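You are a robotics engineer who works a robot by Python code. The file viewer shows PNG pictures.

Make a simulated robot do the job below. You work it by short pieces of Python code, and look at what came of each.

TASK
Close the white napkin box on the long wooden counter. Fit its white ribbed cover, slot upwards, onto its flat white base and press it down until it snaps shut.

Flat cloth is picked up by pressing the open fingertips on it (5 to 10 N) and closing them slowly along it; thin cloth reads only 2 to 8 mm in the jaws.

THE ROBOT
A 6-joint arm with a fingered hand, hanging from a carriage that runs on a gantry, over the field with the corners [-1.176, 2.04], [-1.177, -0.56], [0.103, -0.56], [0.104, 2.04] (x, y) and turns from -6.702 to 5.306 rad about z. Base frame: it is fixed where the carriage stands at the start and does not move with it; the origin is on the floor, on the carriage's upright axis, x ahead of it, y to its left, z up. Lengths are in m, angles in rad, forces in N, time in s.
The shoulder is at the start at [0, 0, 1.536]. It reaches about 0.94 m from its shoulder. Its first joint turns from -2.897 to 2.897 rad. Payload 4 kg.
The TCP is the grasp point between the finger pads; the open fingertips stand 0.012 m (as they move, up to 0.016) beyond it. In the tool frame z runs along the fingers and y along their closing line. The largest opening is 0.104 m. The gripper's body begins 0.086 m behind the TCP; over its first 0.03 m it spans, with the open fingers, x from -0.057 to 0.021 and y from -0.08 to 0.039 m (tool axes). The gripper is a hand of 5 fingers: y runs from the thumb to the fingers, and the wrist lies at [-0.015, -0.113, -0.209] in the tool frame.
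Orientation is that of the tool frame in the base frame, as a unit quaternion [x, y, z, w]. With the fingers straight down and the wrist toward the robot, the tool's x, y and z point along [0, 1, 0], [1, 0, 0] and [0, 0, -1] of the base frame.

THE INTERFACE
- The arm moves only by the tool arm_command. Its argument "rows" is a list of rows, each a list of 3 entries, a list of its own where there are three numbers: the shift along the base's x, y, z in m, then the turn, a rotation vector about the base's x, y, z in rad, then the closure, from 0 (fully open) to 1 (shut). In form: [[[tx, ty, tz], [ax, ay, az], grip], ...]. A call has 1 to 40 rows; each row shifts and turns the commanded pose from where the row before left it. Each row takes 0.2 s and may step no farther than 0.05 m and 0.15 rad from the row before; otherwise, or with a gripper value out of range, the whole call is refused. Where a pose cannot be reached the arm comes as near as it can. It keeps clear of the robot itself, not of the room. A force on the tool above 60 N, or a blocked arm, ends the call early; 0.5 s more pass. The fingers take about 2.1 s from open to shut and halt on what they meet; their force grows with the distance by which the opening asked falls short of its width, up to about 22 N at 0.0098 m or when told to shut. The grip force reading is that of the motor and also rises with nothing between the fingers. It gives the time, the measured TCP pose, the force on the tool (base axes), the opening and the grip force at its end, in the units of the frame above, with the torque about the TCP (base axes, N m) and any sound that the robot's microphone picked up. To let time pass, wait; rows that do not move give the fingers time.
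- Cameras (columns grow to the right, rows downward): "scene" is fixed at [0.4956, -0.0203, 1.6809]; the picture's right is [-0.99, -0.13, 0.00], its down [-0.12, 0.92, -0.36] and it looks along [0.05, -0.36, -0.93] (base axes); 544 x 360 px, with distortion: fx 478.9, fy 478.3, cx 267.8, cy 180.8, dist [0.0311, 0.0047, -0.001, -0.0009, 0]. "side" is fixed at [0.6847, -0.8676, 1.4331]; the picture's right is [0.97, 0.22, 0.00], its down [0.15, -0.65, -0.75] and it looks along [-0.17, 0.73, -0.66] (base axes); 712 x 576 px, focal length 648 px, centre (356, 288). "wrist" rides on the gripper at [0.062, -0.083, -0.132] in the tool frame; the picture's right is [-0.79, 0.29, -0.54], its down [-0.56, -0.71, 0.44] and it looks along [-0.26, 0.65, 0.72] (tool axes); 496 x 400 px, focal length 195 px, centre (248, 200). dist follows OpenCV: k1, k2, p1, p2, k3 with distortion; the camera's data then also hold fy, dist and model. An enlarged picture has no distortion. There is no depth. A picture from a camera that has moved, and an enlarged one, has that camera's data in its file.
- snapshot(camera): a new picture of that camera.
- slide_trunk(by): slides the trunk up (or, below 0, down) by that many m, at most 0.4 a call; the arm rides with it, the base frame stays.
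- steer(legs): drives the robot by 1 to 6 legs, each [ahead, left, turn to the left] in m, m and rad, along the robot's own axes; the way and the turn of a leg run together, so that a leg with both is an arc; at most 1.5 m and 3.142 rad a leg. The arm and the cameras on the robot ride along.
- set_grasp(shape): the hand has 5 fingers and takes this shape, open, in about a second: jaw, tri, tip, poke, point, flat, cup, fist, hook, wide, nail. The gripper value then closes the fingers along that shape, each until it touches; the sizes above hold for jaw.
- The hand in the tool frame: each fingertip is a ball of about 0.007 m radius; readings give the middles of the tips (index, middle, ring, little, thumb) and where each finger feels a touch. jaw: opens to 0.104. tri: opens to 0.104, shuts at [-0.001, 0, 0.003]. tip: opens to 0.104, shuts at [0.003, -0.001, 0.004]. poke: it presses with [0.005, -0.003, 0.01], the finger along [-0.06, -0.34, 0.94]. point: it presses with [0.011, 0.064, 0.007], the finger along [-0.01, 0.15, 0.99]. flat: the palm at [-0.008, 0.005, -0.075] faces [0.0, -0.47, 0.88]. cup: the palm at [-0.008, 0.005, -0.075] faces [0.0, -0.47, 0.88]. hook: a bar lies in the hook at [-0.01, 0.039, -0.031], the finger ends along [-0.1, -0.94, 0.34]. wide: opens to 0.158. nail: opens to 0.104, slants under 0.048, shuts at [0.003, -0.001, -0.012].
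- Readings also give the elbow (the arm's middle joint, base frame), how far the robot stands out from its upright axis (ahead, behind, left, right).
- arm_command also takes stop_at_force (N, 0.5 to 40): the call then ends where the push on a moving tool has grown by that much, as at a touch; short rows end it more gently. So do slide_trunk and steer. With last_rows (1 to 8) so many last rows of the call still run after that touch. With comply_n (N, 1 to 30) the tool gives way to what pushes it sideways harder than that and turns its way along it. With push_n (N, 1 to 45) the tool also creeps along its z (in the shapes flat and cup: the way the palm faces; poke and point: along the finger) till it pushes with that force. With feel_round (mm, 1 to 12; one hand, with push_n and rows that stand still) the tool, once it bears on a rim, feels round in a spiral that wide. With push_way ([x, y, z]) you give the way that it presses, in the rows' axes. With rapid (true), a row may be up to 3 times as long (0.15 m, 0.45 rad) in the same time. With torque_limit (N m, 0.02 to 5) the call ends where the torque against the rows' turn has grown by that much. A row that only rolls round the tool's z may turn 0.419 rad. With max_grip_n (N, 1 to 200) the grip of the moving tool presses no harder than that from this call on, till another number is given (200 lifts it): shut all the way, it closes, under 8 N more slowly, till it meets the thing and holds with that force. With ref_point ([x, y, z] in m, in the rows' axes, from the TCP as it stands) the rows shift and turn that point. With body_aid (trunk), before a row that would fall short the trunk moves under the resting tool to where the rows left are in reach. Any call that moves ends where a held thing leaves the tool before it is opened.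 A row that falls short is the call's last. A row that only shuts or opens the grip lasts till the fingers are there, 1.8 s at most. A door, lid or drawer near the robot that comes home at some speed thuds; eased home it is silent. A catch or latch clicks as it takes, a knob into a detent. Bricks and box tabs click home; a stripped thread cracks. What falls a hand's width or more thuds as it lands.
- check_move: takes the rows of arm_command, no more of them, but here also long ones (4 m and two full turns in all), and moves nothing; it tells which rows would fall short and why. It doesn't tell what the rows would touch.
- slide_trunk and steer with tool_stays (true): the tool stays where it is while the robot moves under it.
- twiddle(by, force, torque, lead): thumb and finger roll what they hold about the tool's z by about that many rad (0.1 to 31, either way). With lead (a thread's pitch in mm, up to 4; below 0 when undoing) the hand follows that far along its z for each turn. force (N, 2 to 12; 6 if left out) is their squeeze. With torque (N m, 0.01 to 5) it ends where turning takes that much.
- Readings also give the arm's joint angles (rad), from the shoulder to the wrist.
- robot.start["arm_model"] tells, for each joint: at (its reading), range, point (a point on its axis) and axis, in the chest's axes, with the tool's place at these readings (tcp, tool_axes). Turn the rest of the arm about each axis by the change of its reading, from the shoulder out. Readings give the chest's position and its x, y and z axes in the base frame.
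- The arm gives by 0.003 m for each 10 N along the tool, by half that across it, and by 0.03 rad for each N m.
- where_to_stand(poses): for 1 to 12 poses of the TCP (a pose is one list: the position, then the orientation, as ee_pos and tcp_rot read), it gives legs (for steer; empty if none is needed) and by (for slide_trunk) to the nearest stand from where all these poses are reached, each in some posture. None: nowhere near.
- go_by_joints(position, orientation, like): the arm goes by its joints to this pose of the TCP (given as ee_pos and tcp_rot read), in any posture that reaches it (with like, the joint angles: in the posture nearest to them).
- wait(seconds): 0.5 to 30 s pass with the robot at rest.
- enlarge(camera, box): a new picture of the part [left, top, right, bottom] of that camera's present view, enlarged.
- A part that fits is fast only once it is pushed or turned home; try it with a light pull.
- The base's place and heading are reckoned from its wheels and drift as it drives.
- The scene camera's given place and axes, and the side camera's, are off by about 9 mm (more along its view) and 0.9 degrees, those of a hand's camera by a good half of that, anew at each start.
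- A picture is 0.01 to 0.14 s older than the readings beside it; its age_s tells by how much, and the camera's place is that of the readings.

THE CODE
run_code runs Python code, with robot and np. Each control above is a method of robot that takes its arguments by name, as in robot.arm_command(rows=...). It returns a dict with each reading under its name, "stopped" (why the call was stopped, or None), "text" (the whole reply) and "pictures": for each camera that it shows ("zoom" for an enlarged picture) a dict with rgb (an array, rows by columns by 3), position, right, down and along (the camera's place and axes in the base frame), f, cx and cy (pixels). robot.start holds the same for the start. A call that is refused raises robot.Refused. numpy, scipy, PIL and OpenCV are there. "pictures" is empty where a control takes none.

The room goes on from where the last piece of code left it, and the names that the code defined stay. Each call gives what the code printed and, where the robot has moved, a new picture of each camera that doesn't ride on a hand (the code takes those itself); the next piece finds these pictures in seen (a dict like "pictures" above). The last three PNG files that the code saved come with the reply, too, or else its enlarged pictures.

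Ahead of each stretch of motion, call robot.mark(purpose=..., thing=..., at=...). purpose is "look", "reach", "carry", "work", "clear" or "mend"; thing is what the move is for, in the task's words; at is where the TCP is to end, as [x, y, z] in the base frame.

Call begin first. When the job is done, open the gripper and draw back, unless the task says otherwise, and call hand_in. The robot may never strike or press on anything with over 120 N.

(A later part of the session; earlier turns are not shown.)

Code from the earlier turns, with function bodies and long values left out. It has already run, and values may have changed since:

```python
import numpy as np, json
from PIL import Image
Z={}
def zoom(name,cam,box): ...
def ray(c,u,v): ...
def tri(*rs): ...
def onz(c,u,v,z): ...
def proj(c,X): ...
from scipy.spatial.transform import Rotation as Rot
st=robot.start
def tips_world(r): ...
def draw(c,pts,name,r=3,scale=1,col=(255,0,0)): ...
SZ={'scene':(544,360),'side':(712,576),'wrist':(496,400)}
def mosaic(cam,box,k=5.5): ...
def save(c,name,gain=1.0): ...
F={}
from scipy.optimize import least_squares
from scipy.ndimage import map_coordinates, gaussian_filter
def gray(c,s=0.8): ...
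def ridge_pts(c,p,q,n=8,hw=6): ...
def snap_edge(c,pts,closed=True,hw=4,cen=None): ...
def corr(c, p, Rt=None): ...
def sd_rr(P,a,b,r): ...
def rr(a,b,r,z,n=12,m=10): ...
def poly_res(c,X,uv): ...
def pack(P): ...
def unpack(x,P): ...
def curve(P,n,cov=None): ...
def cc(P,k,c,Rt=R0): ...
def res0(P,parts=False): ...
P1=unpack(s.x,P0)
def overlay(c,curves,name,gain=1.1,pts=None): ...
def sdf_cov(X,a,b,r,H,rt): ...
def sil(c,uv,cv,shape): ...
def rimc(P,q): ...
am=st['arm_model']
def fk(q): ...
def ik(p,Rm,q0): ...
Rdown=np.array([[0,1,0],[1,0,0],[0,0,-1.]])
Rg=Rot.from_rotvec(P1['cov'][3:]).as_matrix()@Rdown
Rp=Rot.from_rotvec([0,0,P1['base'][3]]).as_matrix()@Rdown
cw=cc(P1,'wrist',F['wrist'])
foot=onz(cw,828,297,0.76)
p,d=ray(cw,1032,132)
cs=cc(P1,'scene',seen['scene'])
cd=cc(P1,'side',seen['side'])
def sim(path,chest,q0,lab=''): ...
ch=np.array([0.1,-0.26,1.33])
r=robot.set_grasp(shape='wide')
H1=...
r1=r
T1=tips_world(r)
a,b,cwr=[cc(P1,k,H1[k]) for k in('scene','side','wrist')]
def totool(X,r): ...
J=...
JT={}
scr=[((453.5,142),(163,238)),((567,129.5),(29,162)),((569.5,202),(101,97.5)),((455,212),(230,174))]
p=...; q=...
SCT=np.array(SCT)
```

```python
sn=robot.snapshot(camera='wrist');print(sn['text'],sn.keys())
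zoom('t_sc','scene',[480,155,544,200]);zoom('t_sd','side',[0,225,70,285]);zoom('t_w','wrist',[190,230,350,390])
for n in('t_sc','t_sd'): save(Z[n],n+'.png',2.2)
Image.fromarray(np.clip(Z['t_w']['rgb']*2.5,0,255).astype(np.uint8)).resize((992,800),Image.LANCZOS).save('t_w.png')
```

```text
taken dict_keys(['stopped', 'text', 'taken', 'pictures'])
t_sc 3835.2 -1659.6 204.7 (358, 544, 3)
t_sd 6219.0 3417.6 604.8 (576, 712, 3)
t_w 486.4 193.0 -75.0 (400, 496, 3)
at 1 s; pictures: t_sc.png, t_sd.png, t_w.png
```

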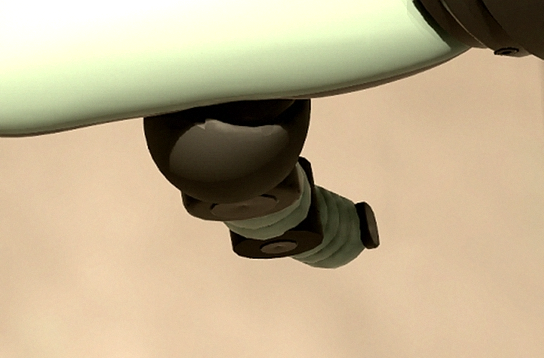

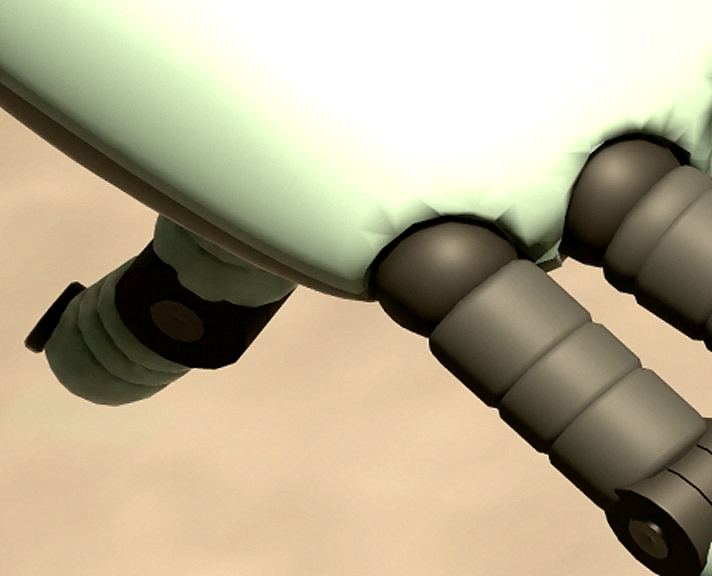

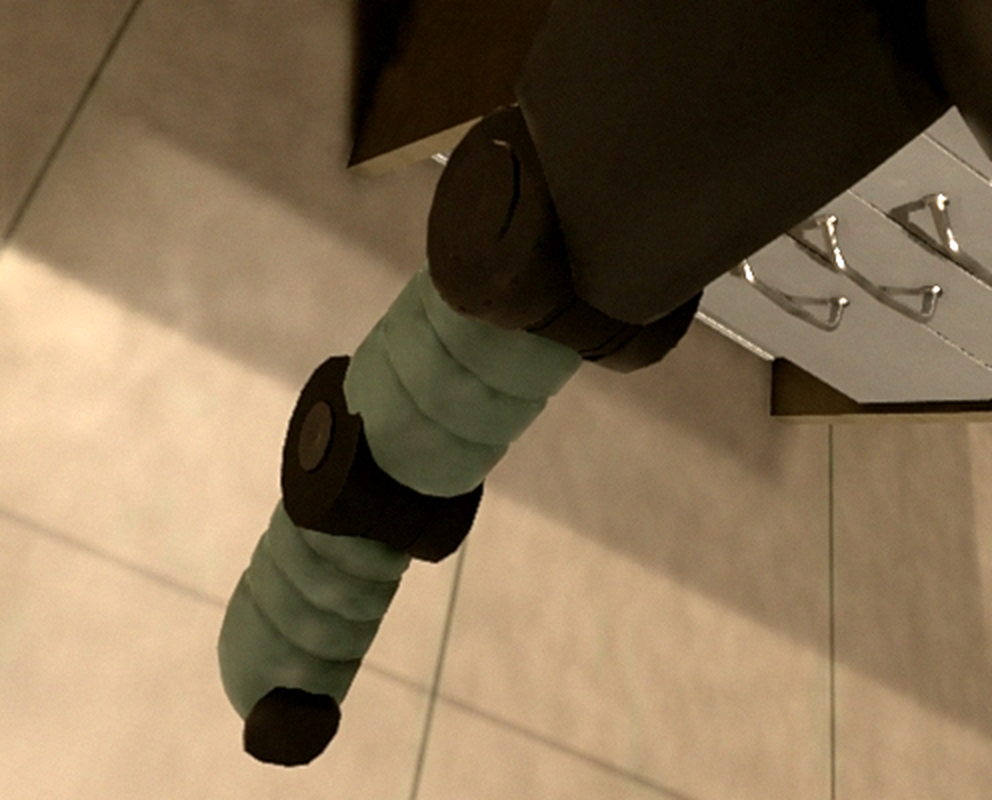

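```python
ts,td,tw=cc(P1,'scene',Z['t_sc']),cc(P1,'side',Z['t_sd']),cc(P1,'wrist',Z['t_w'])
X,e=tri(ray(ts,279,247),ray(tw,315/2,436/2));ipA=totool(X,r1);print('IP hub +x',ipA,e)
X,e=tri(ray(ts,243,205),ray(tw,490/2,205/2));mcA=totool(X,r1);print('MCP hub +x',mcA,e)
def on_toolx(c,u,v,x,r):
    p,d=ray(c,u,v);p=totool(p,r);d=Rot.from_quat(r['tcp_rot']).inv().apply(d);return p+d*(x-p[0])/d[0]
for x in(-0.006,-0.009,-0.012):print('IP hub -x',on_toolx(td,177,321,x,r1))
# jaw
js,jd,jw=cc(P1,'scene',Z['sc_hand']),cc(P1,'side',Z['sd_hand']),cc(P1,'wrist',F['wrist'])
print('jaw IP',on_toolx(jw,591,735,ipA[0],r1),on_toolx(js,765/2,612/2,ipA[0],r1),on_toolx(jd,117,362,-0.009,r1))
print('jaw MCP',on_toolx(jw,672,655,mcA[0],r1),on_toolx(js,780/2,566/2,mcA[0],r1))
for k,uv in {'idxPIP':(341,563),'idxDIP':(265,593),'midPIP':(255,456)}.items(): print(k,on_toolx(js,uv[0]/2,uv[1]/2,0.022 if 'idx' in k else 0,r1))
try:
    import matplotlib;matplotlib.use('Agg');print('mpl ok')
except Exception as ex: print(ex)
```

```text
IP hub +x [ 0.0101 -0.066  -0.0253] [np.float64(8.121961209640782e-05), np.float64(8.12196120964542e-05)]
MCP hub +x [ 0.0144 -0.0461 -0.0537] [np.float64(0.0006510846153707516), np.float64(0.0006510846153705491)]
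IP hub -x [-0.006  -0.0656 -0.0249]
IP hub -x [-0.009  -0.0624 -0.0279]
IP hub -x [-0.012  -0.0592 -0.0309]
jaw IP [ 0.0101 -0.0531 -0.0197] [ 0.0101 -0.0529 -0.0199] [-0.009  -0.0483 -0.0216]
jaw MCP [ 0.0144 -0.0413 -0.0528] [ 0.0144 -0.0412 -0.0533]
idxPIP [ 0.022   0.0468 -0.0445]
idxDIP [ 0.022   0.0563 -0.024 ]
midPIP [ 0.      0.0654 -0.0456]
No module named 'matplotlib'
at 1 s; pictures: none, as the robot has not moved
```

```python
robot.mark(purpose='reach',thing='white ribbed cover',at=[0.826,-0.385,0.83])
r=robot.steer(legs=[[0.1,-0.26,0]]);print(r['text'])
r2=r
def scr_world(r): return np.array(r['ee_pos'])+Rot.from_quat(r['tcp_rot']).apply(SCT)
def box_around(cam,X,m=10):
    uv=proj(cc(P1,cam,st['pictures'][cam]),X);W,H=SZ[cam]
    return [max(0,int(uv[:,0].min()-m)),max(0,int(uv[:,1].min()-m)),min(W,int(uv[:,0].max()+m)),min(H,int(uv[:,1].max()+m))]
pts=np.vstack([scr_world(r),tips_world(r)])
for k in('scene','side'): print(k,proj(cc(P1,k,st['pictures'][k]),pts))
```

```text
time_s: 3.0
ee_pos: [0.3119, -0.6192, 0.9143]
tcp_rot: [0.706, 0.708, -0.001, 0.0]
ft_force: [0.1, -0.2, -0.1]
moment: [0.01, 0.0, 0.02]
grip_width: 0.1564
gripper_force: 0.1
shape: wide
fingertips: [[0.0139, 0.0855, -0.0165], [-0.0098, 0.0852, -0.0163], [-0.0337, 0.0857, -0.0203], [-0.0606, 0.0782, -0.0402], [-0.0004, -0.085, -0.0153]]
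joint angles: [1.518, 0.248, 0.0, 1.244, -1.415, -0.918, -0.129]
elbow: [0.109, -0.3843, 1.1812]
trunk travel left (down, up): [-0.486, 0.112]
robot x, y, heading: [0.0994, -0.2583, 0.002]
stands out: [0.31, 0.094, 0.094, 0.431]
chest position: [0.0998, -0.2569, 1.5367]
chest axes: [[1.0, 0.0032, 0.0], [-0.0032, 1.0, 0.0001], [0.0, -0.0001, 1.0]]
scene [[424.354   -5.7386]
 [443.1174 -10.6529]
 [442.7701   0.3565]
 [423.8704   5.0038]
 [363.7722  46.4769]
 [364.6658  36.3073]
 [365.5312  24.7292]
 [372.302    6.5876]
 [455.7012  50.2825]]
side [[-49.8459 424.2542]
 [-88.7548 404.9918]
 [-65.2171 380.1026]
 [-28.3654 399.5122]
 [110.1428 469.8568]
 [ 95.9241 493.1939]
 [ 80.1871 515.831 ]
 [ 46.053  531.4533]
 [-66.8984 445.3072]]
at 3 s; pictures: scene, side
```

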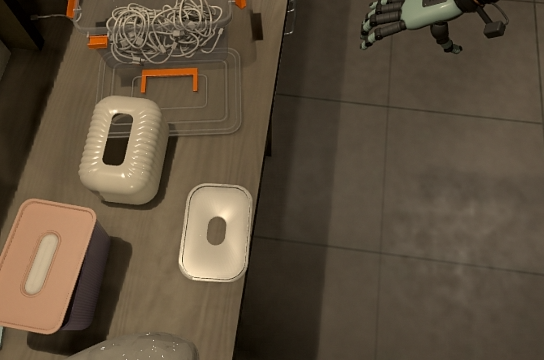

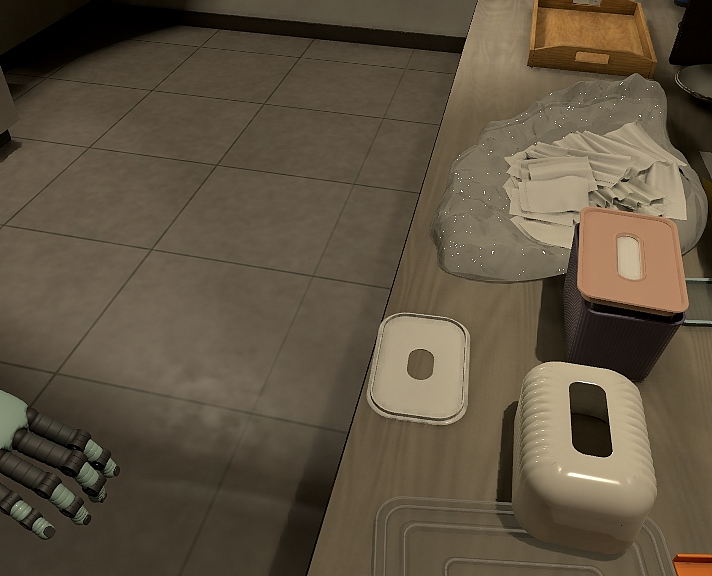

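```python
zoom('t_sc2','scene',[420,15,490,62]);zoom('t_w2','wrist',[190,230,350,390])
save(Z['t_sc2'],'t_sc2.png',2.2)
Image.fromarray(np.clip(Z['t_w2']['rgb']*2.5,0,255).astype(np.uint8)).resize((992,800),Image.LANCZOS).save('t_w2.png')
def rows_to(p0,R0_,wps,grip,step=0.045,astep=0.12,n=None,ease=True):
    # wps: list of positions ending with final; orientation slerp to last; smooth Bezier through control points
    ctrl,R1=wps
    ctrl=np.vstack([p0,ctrl]);from math import comb
    m=len(ctrl)-1;tt=np.linspace(0,1,400)
    B=sum(comb(m,i)*((1-tt)**(m-i)*tt**i)[:,None]*ctrl[i] for i in range(m+1))
    L=np.r_[0,np.cumsum(np.linalg.norm(np.diff(B,axis=0),axis=1))]
    rv=Rot.from_matrix(R1@R0_.T).as_rotvec()
    if n is None: n=max(2,int(np.ceil(max(L[-1]/step,np.linalg.norm(rv)/astep)))+(2 if ease else 0))
    w=np.ones(n)
    if ease and n>=5: w[0]=w[-1]=0.35;w[1]=w[-2]=0.75
    s=np.r_[0,np.cumsum(w)]/w.sum()
    Pp=np.stack([np.interp(s*L[-1],L,B[:,j]) for j in range(3)],1)
    return [[list(map(float,Pp[i+1]-Pp[i])),list(map(float,rv*(s[i+1]-s[i]))),float(grip)] for i in range(n)]
def pose(r): return np.array(r['ee_pos'],float),Rot.from_quat(r['tcp_rot']).as_matrix()
Rc=Rot.from_rotvec(P1['cov'][3:]).as_matrix()
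Rgr=Rc@Rot.from_rotvec([0,-0.05,0]).as_matrix()@Rdown
print(Rgr)
p,R=pose(r2)
rows=rows_to(p,R,([[0.52,-0.50,0.955],[0.77,-0.405,0.945]],Rgr),0)
print(len(rows),robot.check_move(rows=rows)['text'])
```

```text
t_sc2 3656.7 -1147.1 1258.0 (358, 544, 3)
t_w2 486.4 193.0 -75.0 (400, 496, 3)
[[-0.0176  0.9983  0.056 ]
 [ 0.9977  0.0212 -0.064 ]
 [-0.065   0.0547 -0.9964]]
14 every row is in reach
fingertips at the last pose, as now bent (base frame): [[0.853, -0.388, 0.966], [0.855, -0.412, 0.966], [0.855, -0.436, 0.972], [0.847, -0.461, 0.993], [0.684, -0.406, 0.955]]
at 3 s; pictures: scene, side, t_sc2.png, t_w2.png
```

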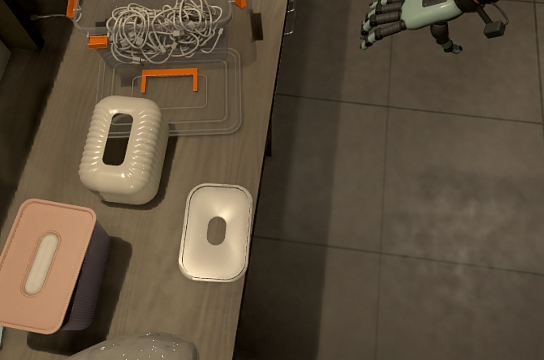

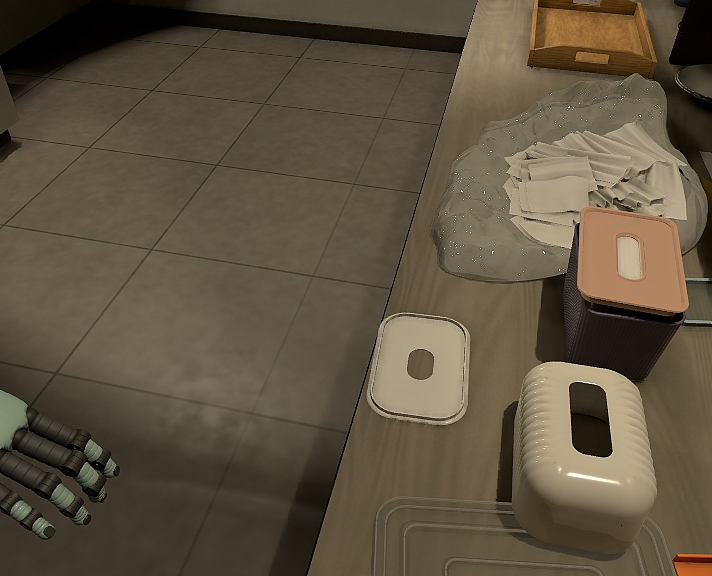

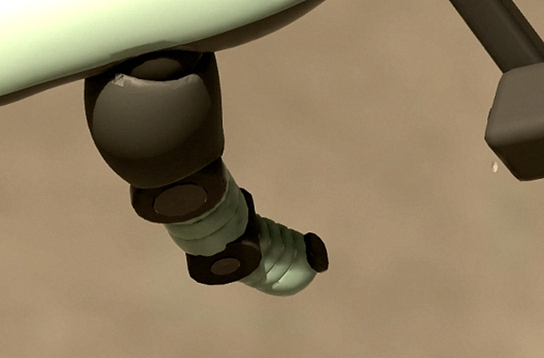

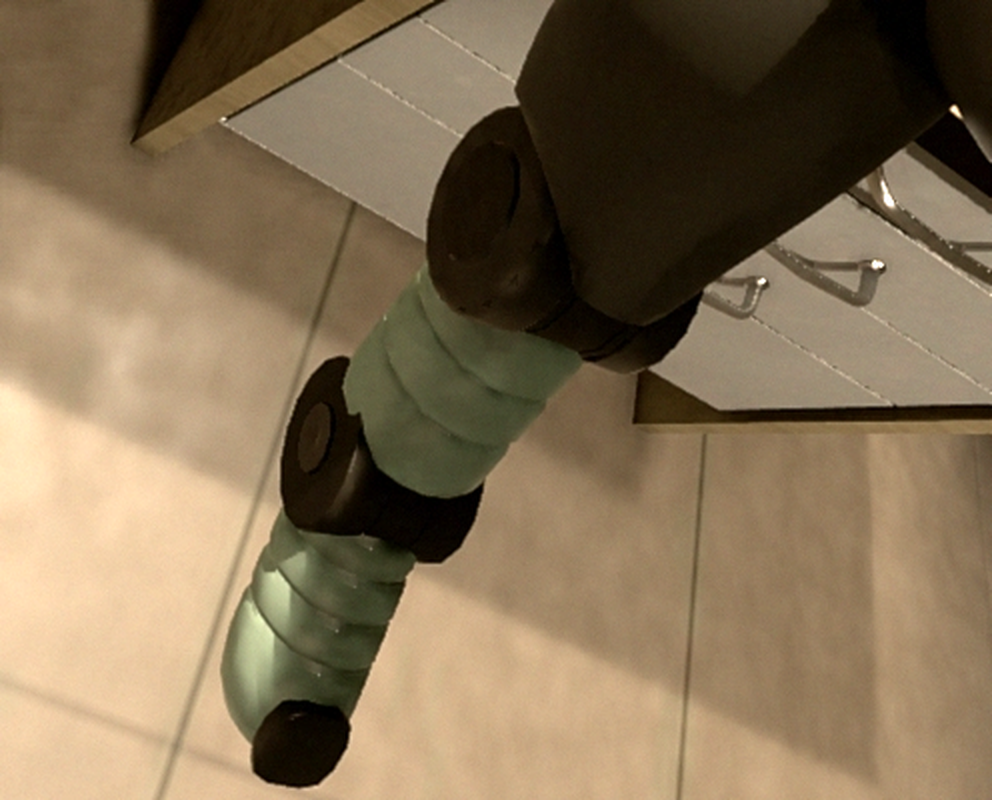

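```python
robot.mark(purpose='reach',thing='white ribbed cover',at=[0.826,-0.385,0.83])
r=robot.arm_command(rows=rows);print(r['text'])
if r['stopped'] is None:
    r=robot.slide_trunk(by=-0.2,tool_stays=True);print(r['text'])
r3=r
```

```text
time_s: 6.2
ee_pos: [0.7684, -0.4069, 0.9449]
tcp_rot: [0.698, 0.714, -0.003, 0.042]
ft_force: [0.4, -0.7, 0.4]
moment: [0.01, 0.02, 0.0]
grip_width: 0.1564
gripper_force: 0.1
shape: wide
fingertips: [[0.0139, 0.0855, -0.0165], [-0.0098, 0.0852, -0.0163], [-0.0337, 0.0857, -0.0203], [-0.0606, 0.0782, -0.0402], [-0.0004, -0.085, -0.0153]]
joint angles: [0.305, 0.67, 0.0, 0.649, -0.197, -0.621, -0.176]
elbow: [0.355, -0.3352, 1.2652]
joints allow a turn about the tool's z of: [0.698, -0.175]
trunk travel left (down, up): [-0.486, 0.112]
robot x, y, heading: [0.0995, -0.2588, 0.002]
stands out: [0.767, 0.095, 0.094, 0.215]
chest position: [0.1001, -0.2583, 1.5358]
chest axes: [[1.0, 0.0032, -0.0001], [-0.0032, 1.0, 0.0], [0.0001, 0.0, 1.0]]
time_s: 9.7
ee_pos: [0.7684, -0.4074, 0.9451]
tcp_rot: [0.698, 0.714, -0.003, 0.042]
ft_force: [-0.1, 0.1, -0.3]
moment: [0.01, 0.07, -0.01]
grip_width: 0.1564
gripper_force: 0.0
shape: wide
fingertips: [[0.0139, 0.0855, -0.0165], [-0.0098, 0.0852, -0.0163], [-0.0337, 0.0857, -0.0203], [-0.0606, 0.0782, -0.0402], [-0.0004, -0.085, -0.0153]]
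joint angles: [0.358, 0.668, 0.0, 1.292, -0.592, -1.222, 0.232]
elbow: [0.3478, -0.3452, 1.0638]
trunk travel left (down, up): [-0.286, 0.312]
robot x, y, heading: [0.0996, -0.2588, 0.002]
stands out: [0.767, 0.097, 0.094, 0.227]
chest position: [0.099, -0.2584, 1.3382]
chest axes: [[1.0, 0.0032, 0.0001], [-0.0032, 1.0, 0.0], [-0.0001, 0.0, 1.0]]
at 10 s; pictures: scene, side
```

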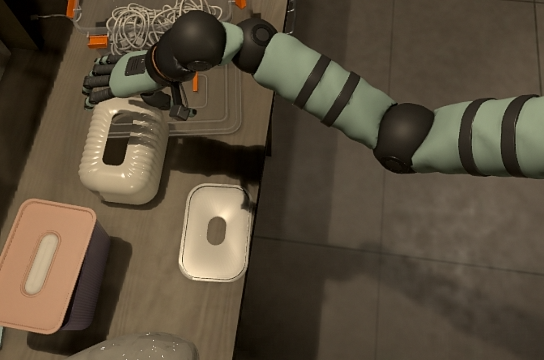

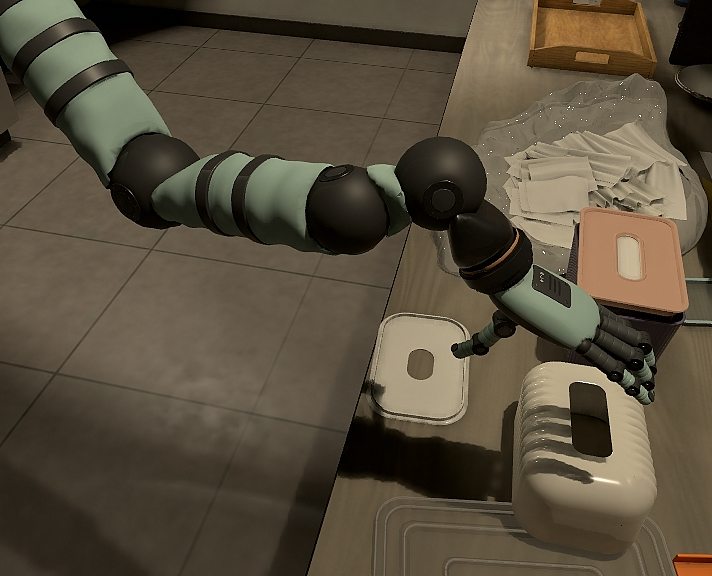

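```python
pts=np.vstack([scr_world(r3),tips_world(r3)])
H3={'scene':mosaic('scene',box_around('scene',pts,14),k=5.5),'side':mosaic('side',box_around('side',pts,18),k=5),'wrist':mosaic('wrist',[60,0,400,380],k=3)}
R3=pose(r3)[1]
for k in H3:
    overlay(cc(P1,k,H3[k],R3),[curve(P1,n) for n in('hole','outer','slot','bot')] if k=='wrist' else [],'h_'+k+'.png',gain=1.5,pts=pts)
    print(k,proj(cc(P1,k,H3[k],R3),pts).round(1).tolist())
```

```text
scene [[300.5, 94.1], [385.5, 76.3], [364.0, 153.0], [279.6, 168.4], [75.5, 360.1], [94.1, 291.8], [106.0, 217.1], [130.6, 110.5], [635.2, 387.9]]
side [[633.5, 267.4], [485.1, 180.7], [490.0, 94.7], [632.4, 181.4], [980.9, 566.3], [994.7, 652.3], [1019.5, 728.8], [1022.1, 754.7], [94.7, 512.8]]
wrist [[1121.9, 593.3], [1355.7, 696.4], [1261.2, 567.1], [1040.8, 500.3], [640.6, 482.4], [689.1, 522.5], [743.9, 553.8], [839.5, 583.9], [501.2, 1096.8]]
at 10 s; pictures: h_scene.png, h_side.png, h_wrist.png
```

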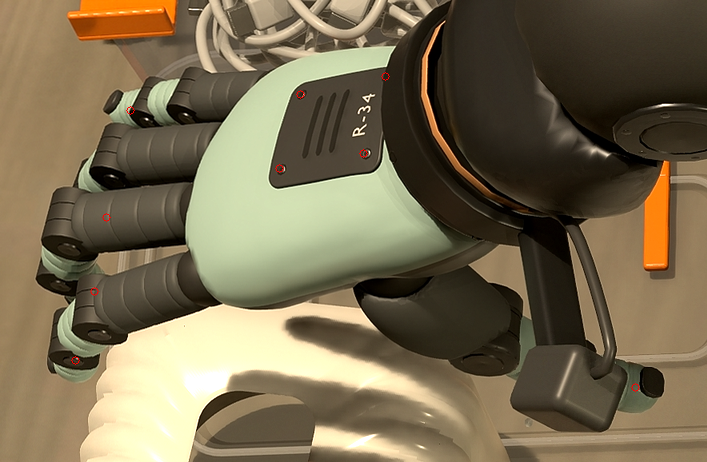

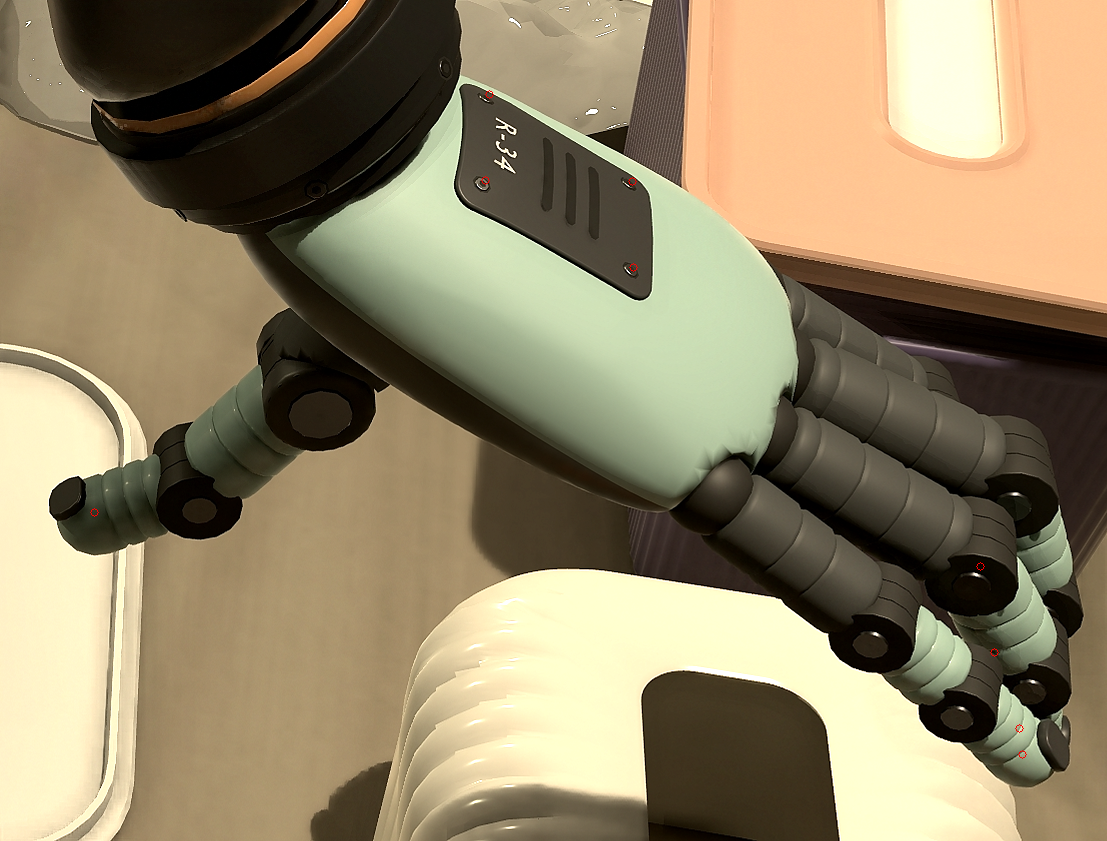

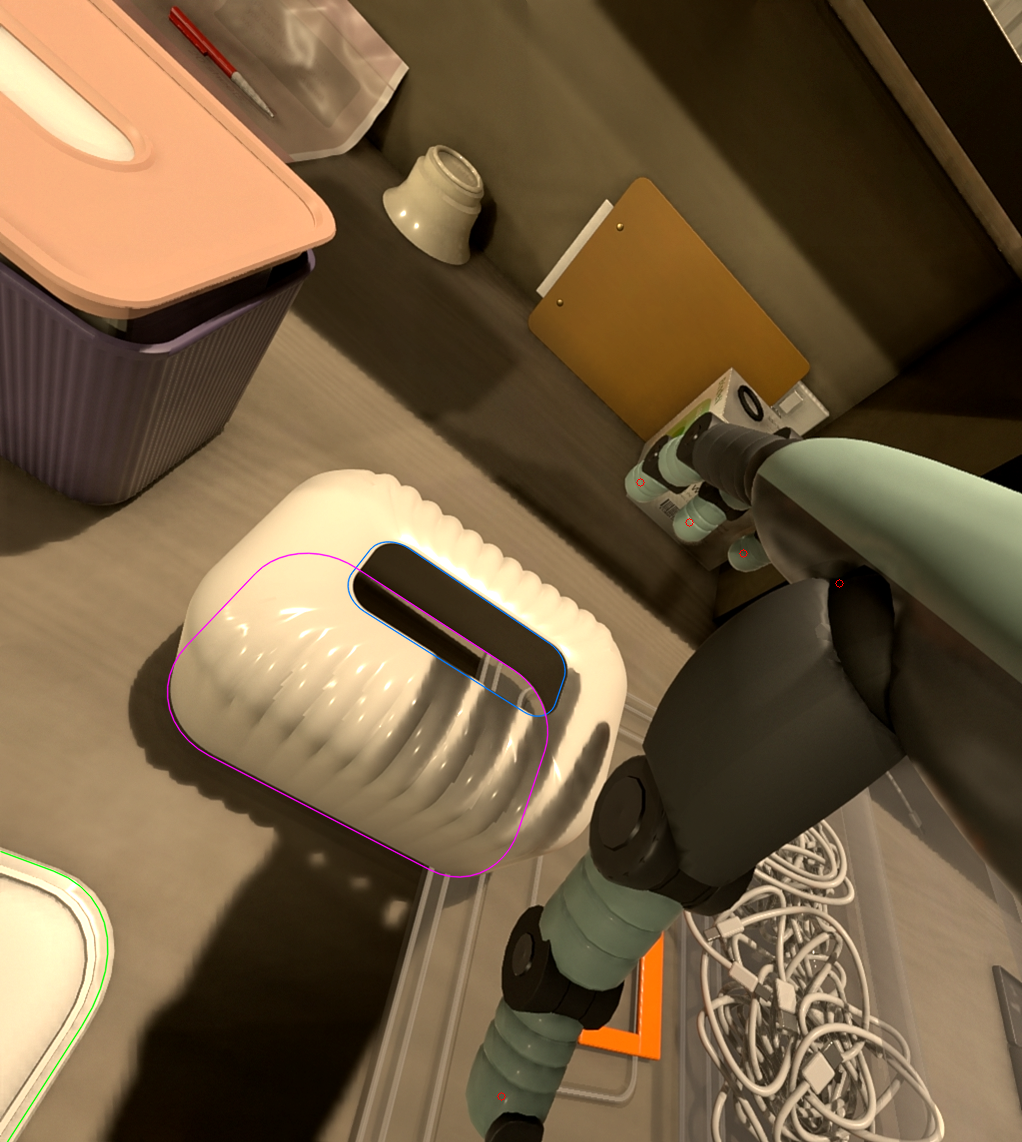

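```python
def auto_edge(c,X,hw=8,every=1,dens=25,mask=None,pol=0):
    # sample the projected curve, search along normals
    Q=proj(c,X);Q=np.vstack([Q,Q[:1]]);L=np.r_[0,np.cumsum(np.linalg.norm(np.diff(Q,axis=0),axis=1))]
    s=np.arange(0,L[-1],dens);g=gray(c,0.9);out=[];H,W=g.shape
    for si in s:
        p=np.array([np.interp(si,L,Q[:,j]) for j in(0,1)]);p2=np.array([np.interp((si+2)%L[-1],L,Q[:,j]) for j in(0,1)]);t=p2-p;t/=np.linalg.norm(t);nn=np.array([t[1],-t[0]])
        if nn@(p-Q.mean(0))<0: nn=-nn
        if not(hw+3<p[0]<W-hw-3 and hw+3<p[1]<H-hw-3): continue
        if mask is not None and not mask(p): continue
        o=np.arange(-hw,hw+.01,0.2);Pp=p-0.5+o[:,None,None]*nn+np.linspace(-2,2,5)[None,:,None]*t
        gr=np.gradient(map_coordinates(g,[Pp[...,1],Pp[...,0]],order=3,prefilter=False).mean(1))
        pr=np.abs(gr) if pol==0 else gr*pol
        i=pr.argmax()
        if 2<i<len(o)-3 and pr[i]>0.5: out.append(p+o[i]*nn)
    return np.array(out)
cw3=cc(P1,'wrist',H3['wrist'],R3)
W3=[('slot',auto_edge(cw3,curve(P1,'slot'),hw=7,dens=15,pol=1,mask=lambda p:p[0]<470 or p[1]<690)),
    ('bot',auto_edge(cw3,curve(P1,'bot'),hw=7,dens=20,pol=-1,mask=lambda p:(p[1]>665 and p[0]<185) or (p[1]>720 and p[1]>735+(p[0]-200)*0.5 and p[0]<480))),
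    ('outer',snap_edge(H3['wrist'],[(100,897),(112,930),(112,965),(95,1010),(60,1068),(25,1125)]))]
print([len(x[1]) for x in W3])
SO=[(r1,0,'scene',H1['scene'],[0,1,2,3],[(453.5,142),(567,129.5),(569.5,202),(455,212)]),(r1,0,'side',H1['side'],[0,1,2,3],[(163,238),(29,162),(101,97.5),(230,174)]),
    (r3,1,'scene',H3['scene'],[0,2,3],[(301.5,94),(365.5,154),(281,170)]),(r3,1,'side',H3['side'],[0,1,2,3],[(631,269.5),(482,184),(486,97),(629,183)])]
def odo(P,r,flag=1):
    p,R=pose(r)
    if not flag: return p,R
    Ro=Rot.from_rotvec([0,0,P['odo'][3]]).as_matrix();c0=np.array([0.1,-0.26,0])
    return c0+Ro@(p-c0)+P['odo'][:3],Ro@R
def wcam(P,c,r):
    p0,R0_=pose(r);p,R=odo(P,r);c=corr(c,P['wrist'],R0_);D=R@R0_.T;o=dict(c)
    for a in('right','down','along'):o[a]=D@c[a]
    o['position']=p+D@(c['position']-p0);return o
WV=[(r3,H3['wrist'],W3)]
P2=dict(P1);P2['odo']=np.zeros(4);P2['scr']=SCT.ravel().copy()
def res1(P,parts=False):
    r=res0(P,True);r['odo']=P['odo']/np.array([.004,.004,.001,.005])
    S=P['scr'].reshape(4,3);e=[]
    for rr_,fl,k,c,ix,uv in SO:
        p,R=odo(P,rr_,fl);e.append(((proj(cc(P,k,c),p+S[ix]@R.T)-np.array(uv)-.5)/1.5).ravel())
    r['scr2']=np.concatenate(e)
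    r['w']=np.concatenate([poly_res(wcam(P,c,rr_),curve(P,n),uv)/1.5 for rr_,c,obs in WV for n,uv in obs])
    return r if parts else np.concatenate(list(r.values()))
s=least_squares(lambda x:res1(unpack(x,P2)),pack(P2),loss='soft_l1',x_scale=0.01)
P2=unpack(s.x,P2);sd=unpack(np.sqrt(np.diag(np.linalg.pinv(s.jac.T@s.jac))),P2)
for k in P2: print(k,P2[k],'+-',sd[k])
for k,v in res1(P2,True).items(): print(k,np.sqrt((v**2).mean()),np.abs(v).max())
print(res1(P2,True)['scr2'].round(1))
def to_odo(P,p,R):
    Ro=Rot.from_rotvec([0,0,P['odo'][3]]).as_matrix();c0=np.array([0.1,-0.26,0])
    return c0+Ro.T@(p-P['odo'][:3]-c0),Ro.T@R
print('cover in robot frame',to_odo(P2,P2['cov'][:3],np.eye(3))[0],'base',to_odo(P2,P2['base'][:3],np.eye(3))[0])
sdc=cc(P2,'side',H3['side']);p,R=odo(P2,r3)
def on_tx(c,u,v,x,p,R):
    o,d=ray(c,u,v);o=R.T@(o-p);d=R.T@d;return o+d*(x-o[0])/d[0]
for k,uv,x in [('thIP',(198,511),-0.007),('thMCP',(321,413),-0.005),('litPIP',(869,644),-0.062),('litDIP',(956,717),-0.065),('ringPIP',(970,587),-0.042),('ringDIP',(1031,690),-0.042),('midPIP',(1015,505),-0.018)]:print(k,on_tx(sdc,*uv,x,p,R))
print('IP radius',41/sdc['f']*((p-sdc['position'])@sdc['along']))
```

```text
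[33, 19, 6]
scene [-0.0067 -0.0052  0.0073 -0.0005 -0.0011 -0.0103] +- [0.0009 0.0009 0.002  0.0012 0.0013 0.0018]
side [ 0.0066 -0.0096  0.008  -0.0051 -0.0034  0.0012] +- [0.0004 0.0007 0.002  0.0015 0.0014 0.0014]
wrist [ 0.0047  0.002   0.0071  0.0058 -0.005  -0.0018] +- [0.0011 0.0008 0.0021 0.0007 0.0007 0.0009]
grid [ 0.1607 -0.4599  0.599   0.0007] +- [0.0011 0.001  0.0007 0.002 ]
base [ 0.6334 -0.261   0.762   0.0736] +- [0.001  0.001  0.0007 0.004 ]
hole [0.0179 0.029  0.0181] +- [0.0001 0.0002 0.0006]
outer [ 0.0665  0.0989  0.0386 -0.0007] +- [0.0003 0.0003 0.0009 0.0004]
cov [ 0.8324 -0.3914  0.767  -0.0641 -0.003   0.0182] +- [0.0014 0.0013 0.001  0.0022 0.0047 0.0027]
slot [0.0204 0.0528 0.0129 0.0966] +- [0.0001 0.0002 0.0004 0.0006]
bot [0.066 0.099 0.039] +- [0.0005 0.0004 0.0009]
odo [-0.0014 -0.0006 -0.0007  0.0016] +- [0.0011 0.0017 0.0005 0.0021]
scr [-0.0312  0.0028 -0.1142 -0.031  -0.024  -0.129  -0.0065 -0.0232 -0.13
 -0.007   0.0033 -0.1149] +- [0.0007 0.0006 0.0009 0.0007 0.0006 0.0009 0.0007 0.0006 0.0009 0.0007
 0.0006 0.0009]
prior 0.8682665920747054 1.723195680340386
grid 0.21182299614126573 1.6243603239398365
obj 0.4657554611421647 2.6887606122668726
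tip 0.547934705821007 1.115128521599388
scr 0.37136749384056617 0.5278431531167819
odo 0.43451917993240746 0.715499736045504
scr2 0.23159898089128902 0.513579332281059
w 0.33058810742684835 1.4244239947974113
[-0.3 -0.3 -0.2  0.   0.2 -0.1 -0.1  0.2 -0.2  0.2 -0.1  0.5 -0.   0.3
 -0.1  0.1  0.   0.4  0.3  0.1  0.1 -0.1  0.  -0.2 -0.  -0.5  0.3 -0.2
  0.1 -0.1]
cover in robot frame [ 0.8336 -0.3919  0.7677] base [ 0.6348 -0.2612  0.7628]
thIP [-0.007  -0.0643 -0.0254]
thMCP [-0.005  -0.0435 -0.0524]
litPIP [-0.062   0.0488 -0.0632]
litDIP [-0.065   0.065  -0.0516]
ringPIP [-0.042   0.0679 -0.0609]
ringDIP [-0.042   0.0831 -0.0383]
midPIP [-0.018   0.0785 -0.0604]
IP radius 0.00819476208697427
at 10 s; pictures: none, as the robot has not moved
```

```python
sph=[((0.002,-0.0655,-0.025),0.0085),((0.005,-0.045,-0.053),0.011),((0.003,-0.056,-0.039),0.0095)]+[(tuple(t),0.007) for t in r3['fingertips']]+[((0.0145,0.0825,-0.034),0.0075),((-0.034,0.083,-0.038),0.0075),((-0.058,0.065,-0.0515),0.007),((-0.055,0.049,-0.063),0.008)]
SP=np.array([s_[0] for s_ in sph]);SR=np.array([s_[1] for s_ in sph])
for tilt in (0,0.03,0.05,0.08,0.12):
    Rt=Rot.from_rotvec([0,-tilt,0]).as_matrix()@Rdown;best=[]
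    for x in np.arange(-0.014,0.004,0.0005):
        for z in np.arange(0.1,0.03,-0.0005):
            X=SP@Rt.T+[x,0.005,z];d=sdf_cov(X,0.0662,0.099,0.0395,0.0968,0.03)-0.0022-SR
            if d.min()<0:break
        best.append((z,x,d,X))
    z,x,d,X=min(best,key=lambda b:b[0]);th=np.degrees(np.arctan2(X[:,2]-0.0668,np.abs(X[:,0])-0.0362))
    print(tilt,round(x,4),round(z,4),(d*1000).round(1),th.round(0)[[0,3,4,5,6]])
```

```text
0 -0.01 0.0565 [ 1.3  3.5 -0.3  0.6  0.3  1.5  4.6 19.8  3.7  6.4  6.1 12.6] [21.  9.  9. 14. 43.]
0.03 -0.01 0.057 [ 1.4  3.3 -0.3  0.7  0.3  1.8  5.7 20.1  4.5  7.3  7.7 14.4] [18. 13. 13. 19. 47.]
0.05 -0.0105 0.057 [ 2.   3.2 -0.1  0.2 -0.1  1.5  5.9 20.8  4.5  7.4  8.3 15.4] [16. 16. 16. 21. 49.]
0.08 -0.0105 0.0575 [ 2.2  3.1 -0.   0.5  0.2  1.9  7.2 21.1  5.6  8.6 10.1 17.2] [14. 21. 20. 26. 53.]
0.12 -0.011 0.057 [ 2.7  2.3 -0.2  0.3 -0.1  1.8  7.9 21.8  5.9  9.  11.2 18.4] [10. 25. 25. 30. 57.]
at 10 s; pictures: none, as the robot has not moved
```

```python
pc,Rc=to_odo(P2,P2['cov'][:3],Rot.from_rotvec(P2['cov'][3:]).as_matrix())
Rgr=Rc@Rot.from_rotvec([0,-0.04,0]).as_matrix()@Rdown
g=lambda z:pc+Rc@np.array([-0.010,0.005,z])
p,R=pose(r3)
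rows=rows_to(p,R,([g(0.155),g(0.14),g(0.075)],Rgr),0,step=0.03)
# clearance along the path
pp=p.copy();cl=[]
for row in rows:
    pp=pp+row[0];X=(SP@Rgr.T+pp-pc)@Rc;cl.append((sdf_cov(X,0.0662,0.099,0.0395,0.0968,0.03)-0.0022-SR).min())
print(np.round(cl,4),g(0.057))
ck=robot.check_move(rows=rows+rows_to(g(0.075),Rgr,([g(0.05)],Rgr),0));print(ck['text'])
if 'every row is in reach' in ck['text'] and min(cl)>0.003:
    robot.mark(purpose='reach',thing='white ribbed cover',at=[float(x) for x in g(0.057)])
    r=robot.arm_command(rows=rows);print(r['text']);r4=r
    pts=np.vstack([scr_world(r4),tips_world(r4)])
    H4={'scene':mosaic('scene',[60,50,215,215],k=5),'side':mosaic('side',[470,280,700,570],k=4),'wrist':mosaic('wrist',[40,100,400,400],k=3)}
    for k in H4:
        c=wcam(P2,H4[k],r4) if k=='wrist' else cc(P2,k,H4[k])
        po,Ro=odo(P2,r4)
        overlay(c,[curve(P2,n) for n in('slot','bot')],'h_'+k+'.png',gain=1.3,pts=np.vstack([P2['scr'].reshape(4,3),r4['fingertips']])@Ro.T+po)
```

```text
[0.087  0.0798 0.0684 0.0502 0.0288 0.014  0.0082] [ 0.8233 -0.3835  0.8242]
every row is in reach
fingertips at the last pose, as now bent (base frame): [[0.908, -0.367, 0.837], [0.909, -0.391, 0.838], [0.909, -0.415, 0.843], [0.901, -0.44, 0.864], [0.738, -0.384, 0.828]]
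time_s: 11.5
ee_pos: [0.8239, -0.3827, 0.8413]
tcp_rot: [0.7, 0.713, -0.006, 0.038]
ft_force: [-0.7, 1.1, 0.0]
moment: [-0.02, 0.03, 0.03]
grip_width: 0.1564
gripper_force: 0.0
shape: wide
fingertips: [[0.0139, 0.0855, -0.0165], [-0.0098, 0.0852, -0.0163], [-0.0337, 0.0857, -0.0203], [-0.0606, 0.0782, -0.0402], [-0.0004, -0.085, -0.0153]]
joint angles: [0.232, 0.792, 0.0, 0.73, -0.159, -0.829, -0.113]
elbow: [0.3879, -0.3241, 1.102]
joints allow a turn about the tool's z of: [0.698, -0.175]
trunk travel left (down, up): [-0.286, 0.312]
robot x, y, heading: [0.0995, -0.2588, 0.002]
stands out: [0.822, 0.094, 0.094, 0.19]
chest position: [0.0988, -0.2584, 1.3382]
chest axes: [[1.0, 0.0032, 0.0], [-0.0032, 1.0, -0.0001], [0.0, 0.0001, 1.0]]
at 12 s; pictures: scene, side, h_scene.png, h_side.png, h_wrist.png
```

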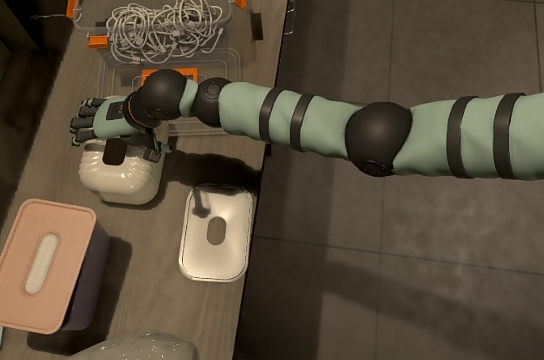

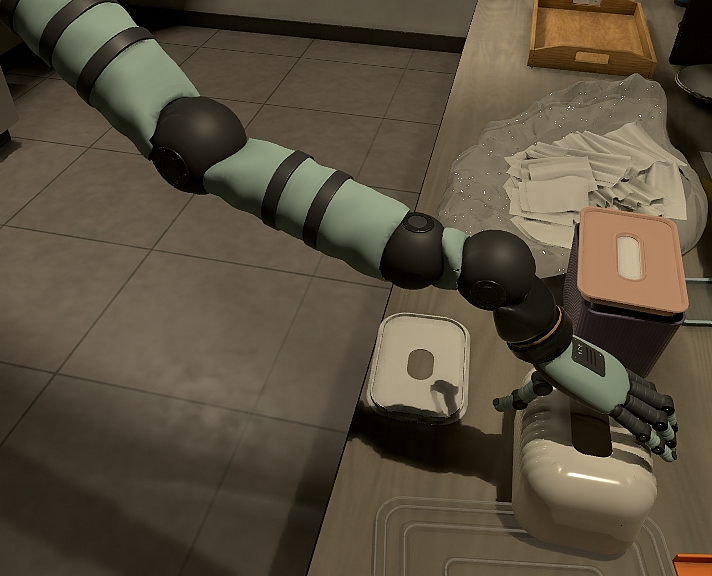

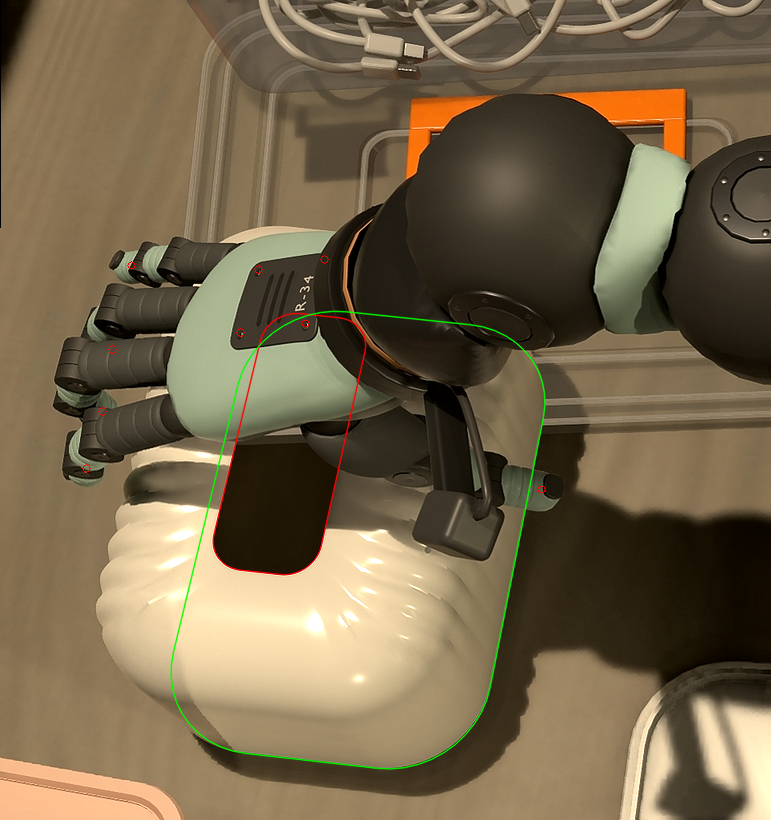

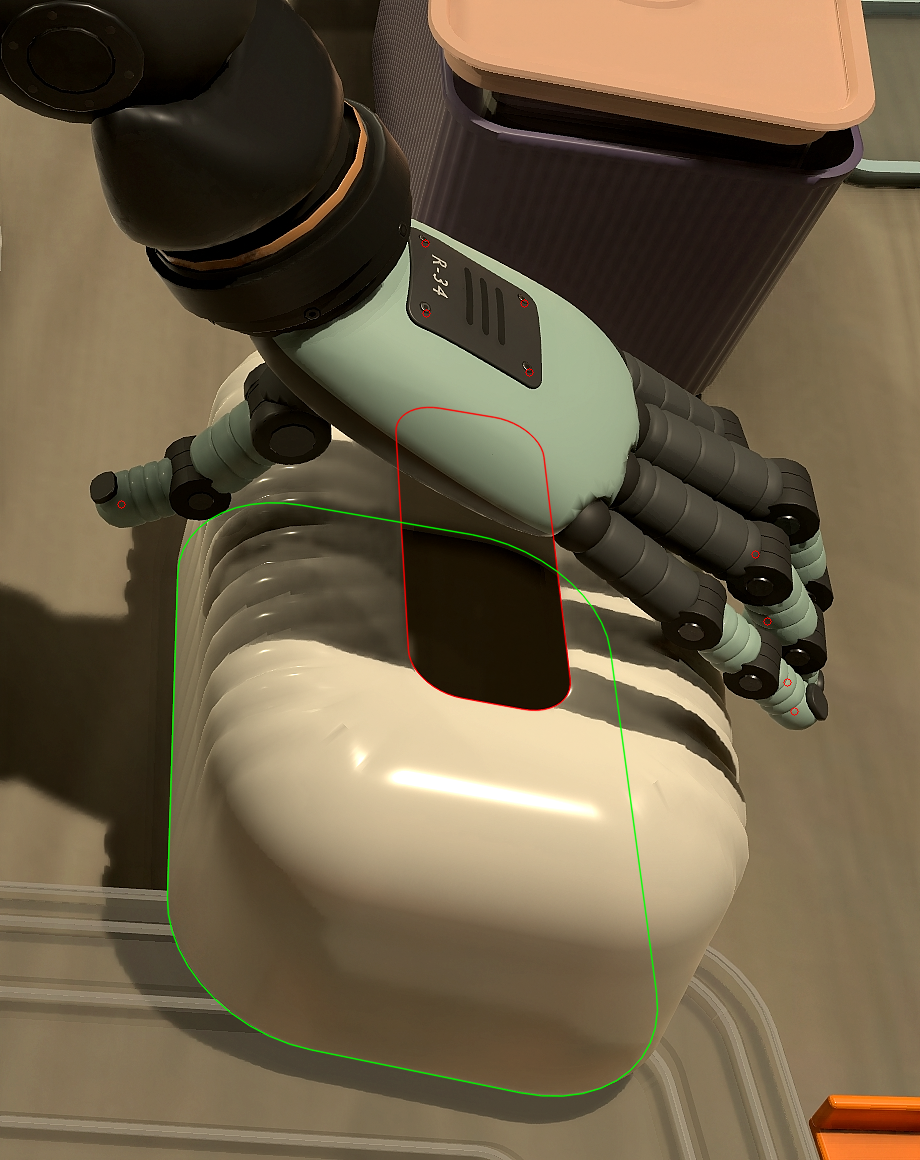

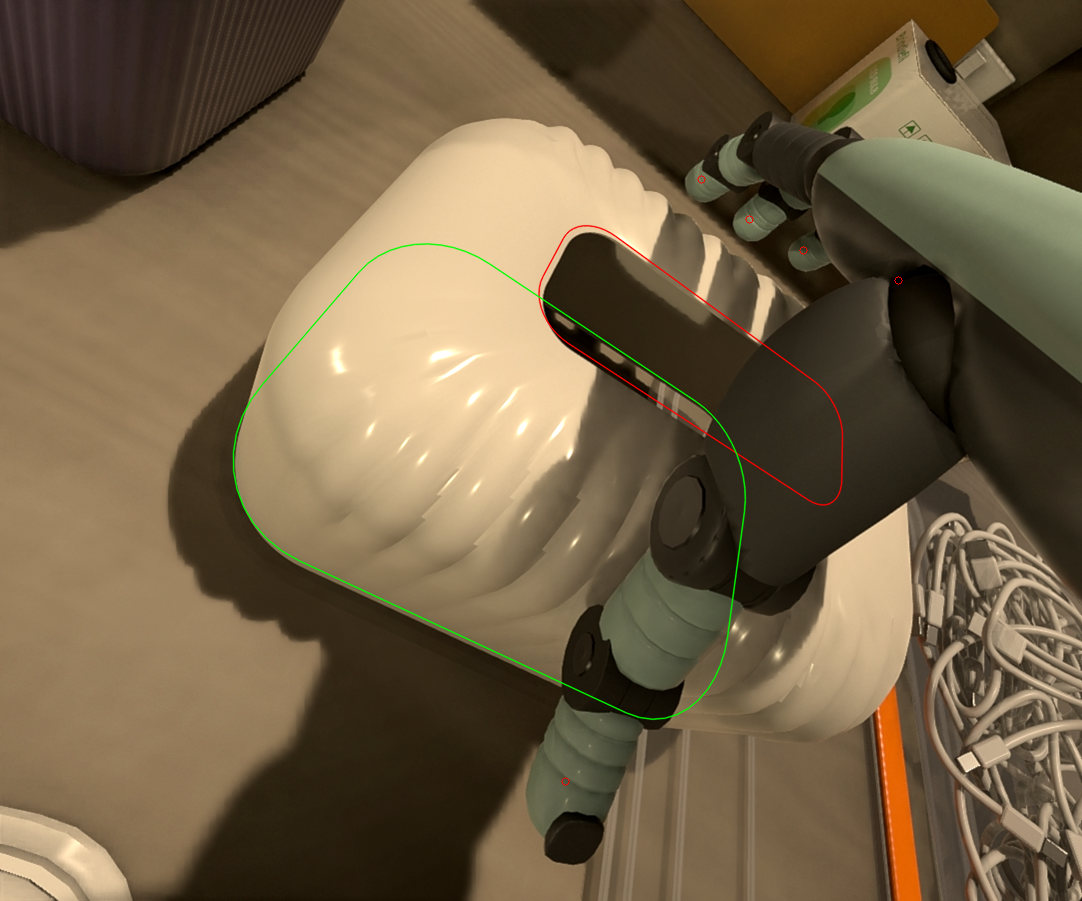

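```python
robot.mark(purpose='reach',thing='white ribbed cover',at=[float(x) for x in g(0.056)])
d=-Rc[:,2]*0.003
r=robot.arm_command(rows=[[list(map(float,d)),[0,0,0],0]]*7,stop_at_force=3);print(r['text']);r5=r
print('TCP in cover frame',(pose(r)[0]-pc)@Rc)
def look(r,cov=None,boxes=None):
    boxes=boxes or {'scene':[60,50,215,215],'side':[470,280,700,570],'wrist':[40,100,400,400]}
    H={k:mosaic(k,boxes[k],k={'scene':5,'side':4,'wrist':3}[k]) for k in boxes}
    for k in H:
        c=wcam(P2,H[k],r) if k=='wrist' else cc(P2,k,H[k])
        po,Ro=odo(P2,r)
        overlay(c,[curve(P2,n,cov) for n in('slot','bot','outer')],'h_'+k+'.png',gain=1.3,pts=np.vstack([P2['scr'].reshape(4,3),r['fingertips']])@Ro.T+po)
    return H
H5=look(r5)
```

```text
time_s: 13.3
ee_pos: [0.8247, -0.3842, 0.8218]
tcp_rot: [0.699, 0.714, -0.007, 0.04]
ft_force: [0.1, -0.4, -0.4]
moment: [-0.06, 0.01, -0.01]
grip_width: 0.1568
gripper_force: 0.1
shape: wide
fingertips: [[0.0139, 0.0855, -0.0165], [-0.0098, 0.0852, -0.0163], [-0.0337, 0.0857, -0.0203], [-0.0606, 0.0782, -0.0402], [-0.0004, -0.085, -0.0153]]
touch: [-, -, -, -, [0.0034, -0.0543, -0.028]]
joint angles: [0.234, 0.819, 0.0, 0.616, -0.147, -0.742, -0.133]
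elbow: [0.3891, -0.3243, 1.1065]
joints allow a turn about the tool's z of: [0.698, -0.175]
trunk travel left (down, up): [-0.286, 0.312]
robot x, y, heading: [0.0995, -0.2588, 0.002]
stands out: [0.822, 0.094, 0.094, 0.192]
chest position: [0.0989, -0.2583, 1.3382]
chest axes: [[1.0, 0.0032, 0.0001], [-0.0032, 1.0, 0.0], [-0.0001, 0.0, 1.0]]
TCP in cover frame [-0.0086  0.0044  0.0545]
at 13 s; pictures: scene, side, h_scene.png, h_side.png, h_wrist.png
```

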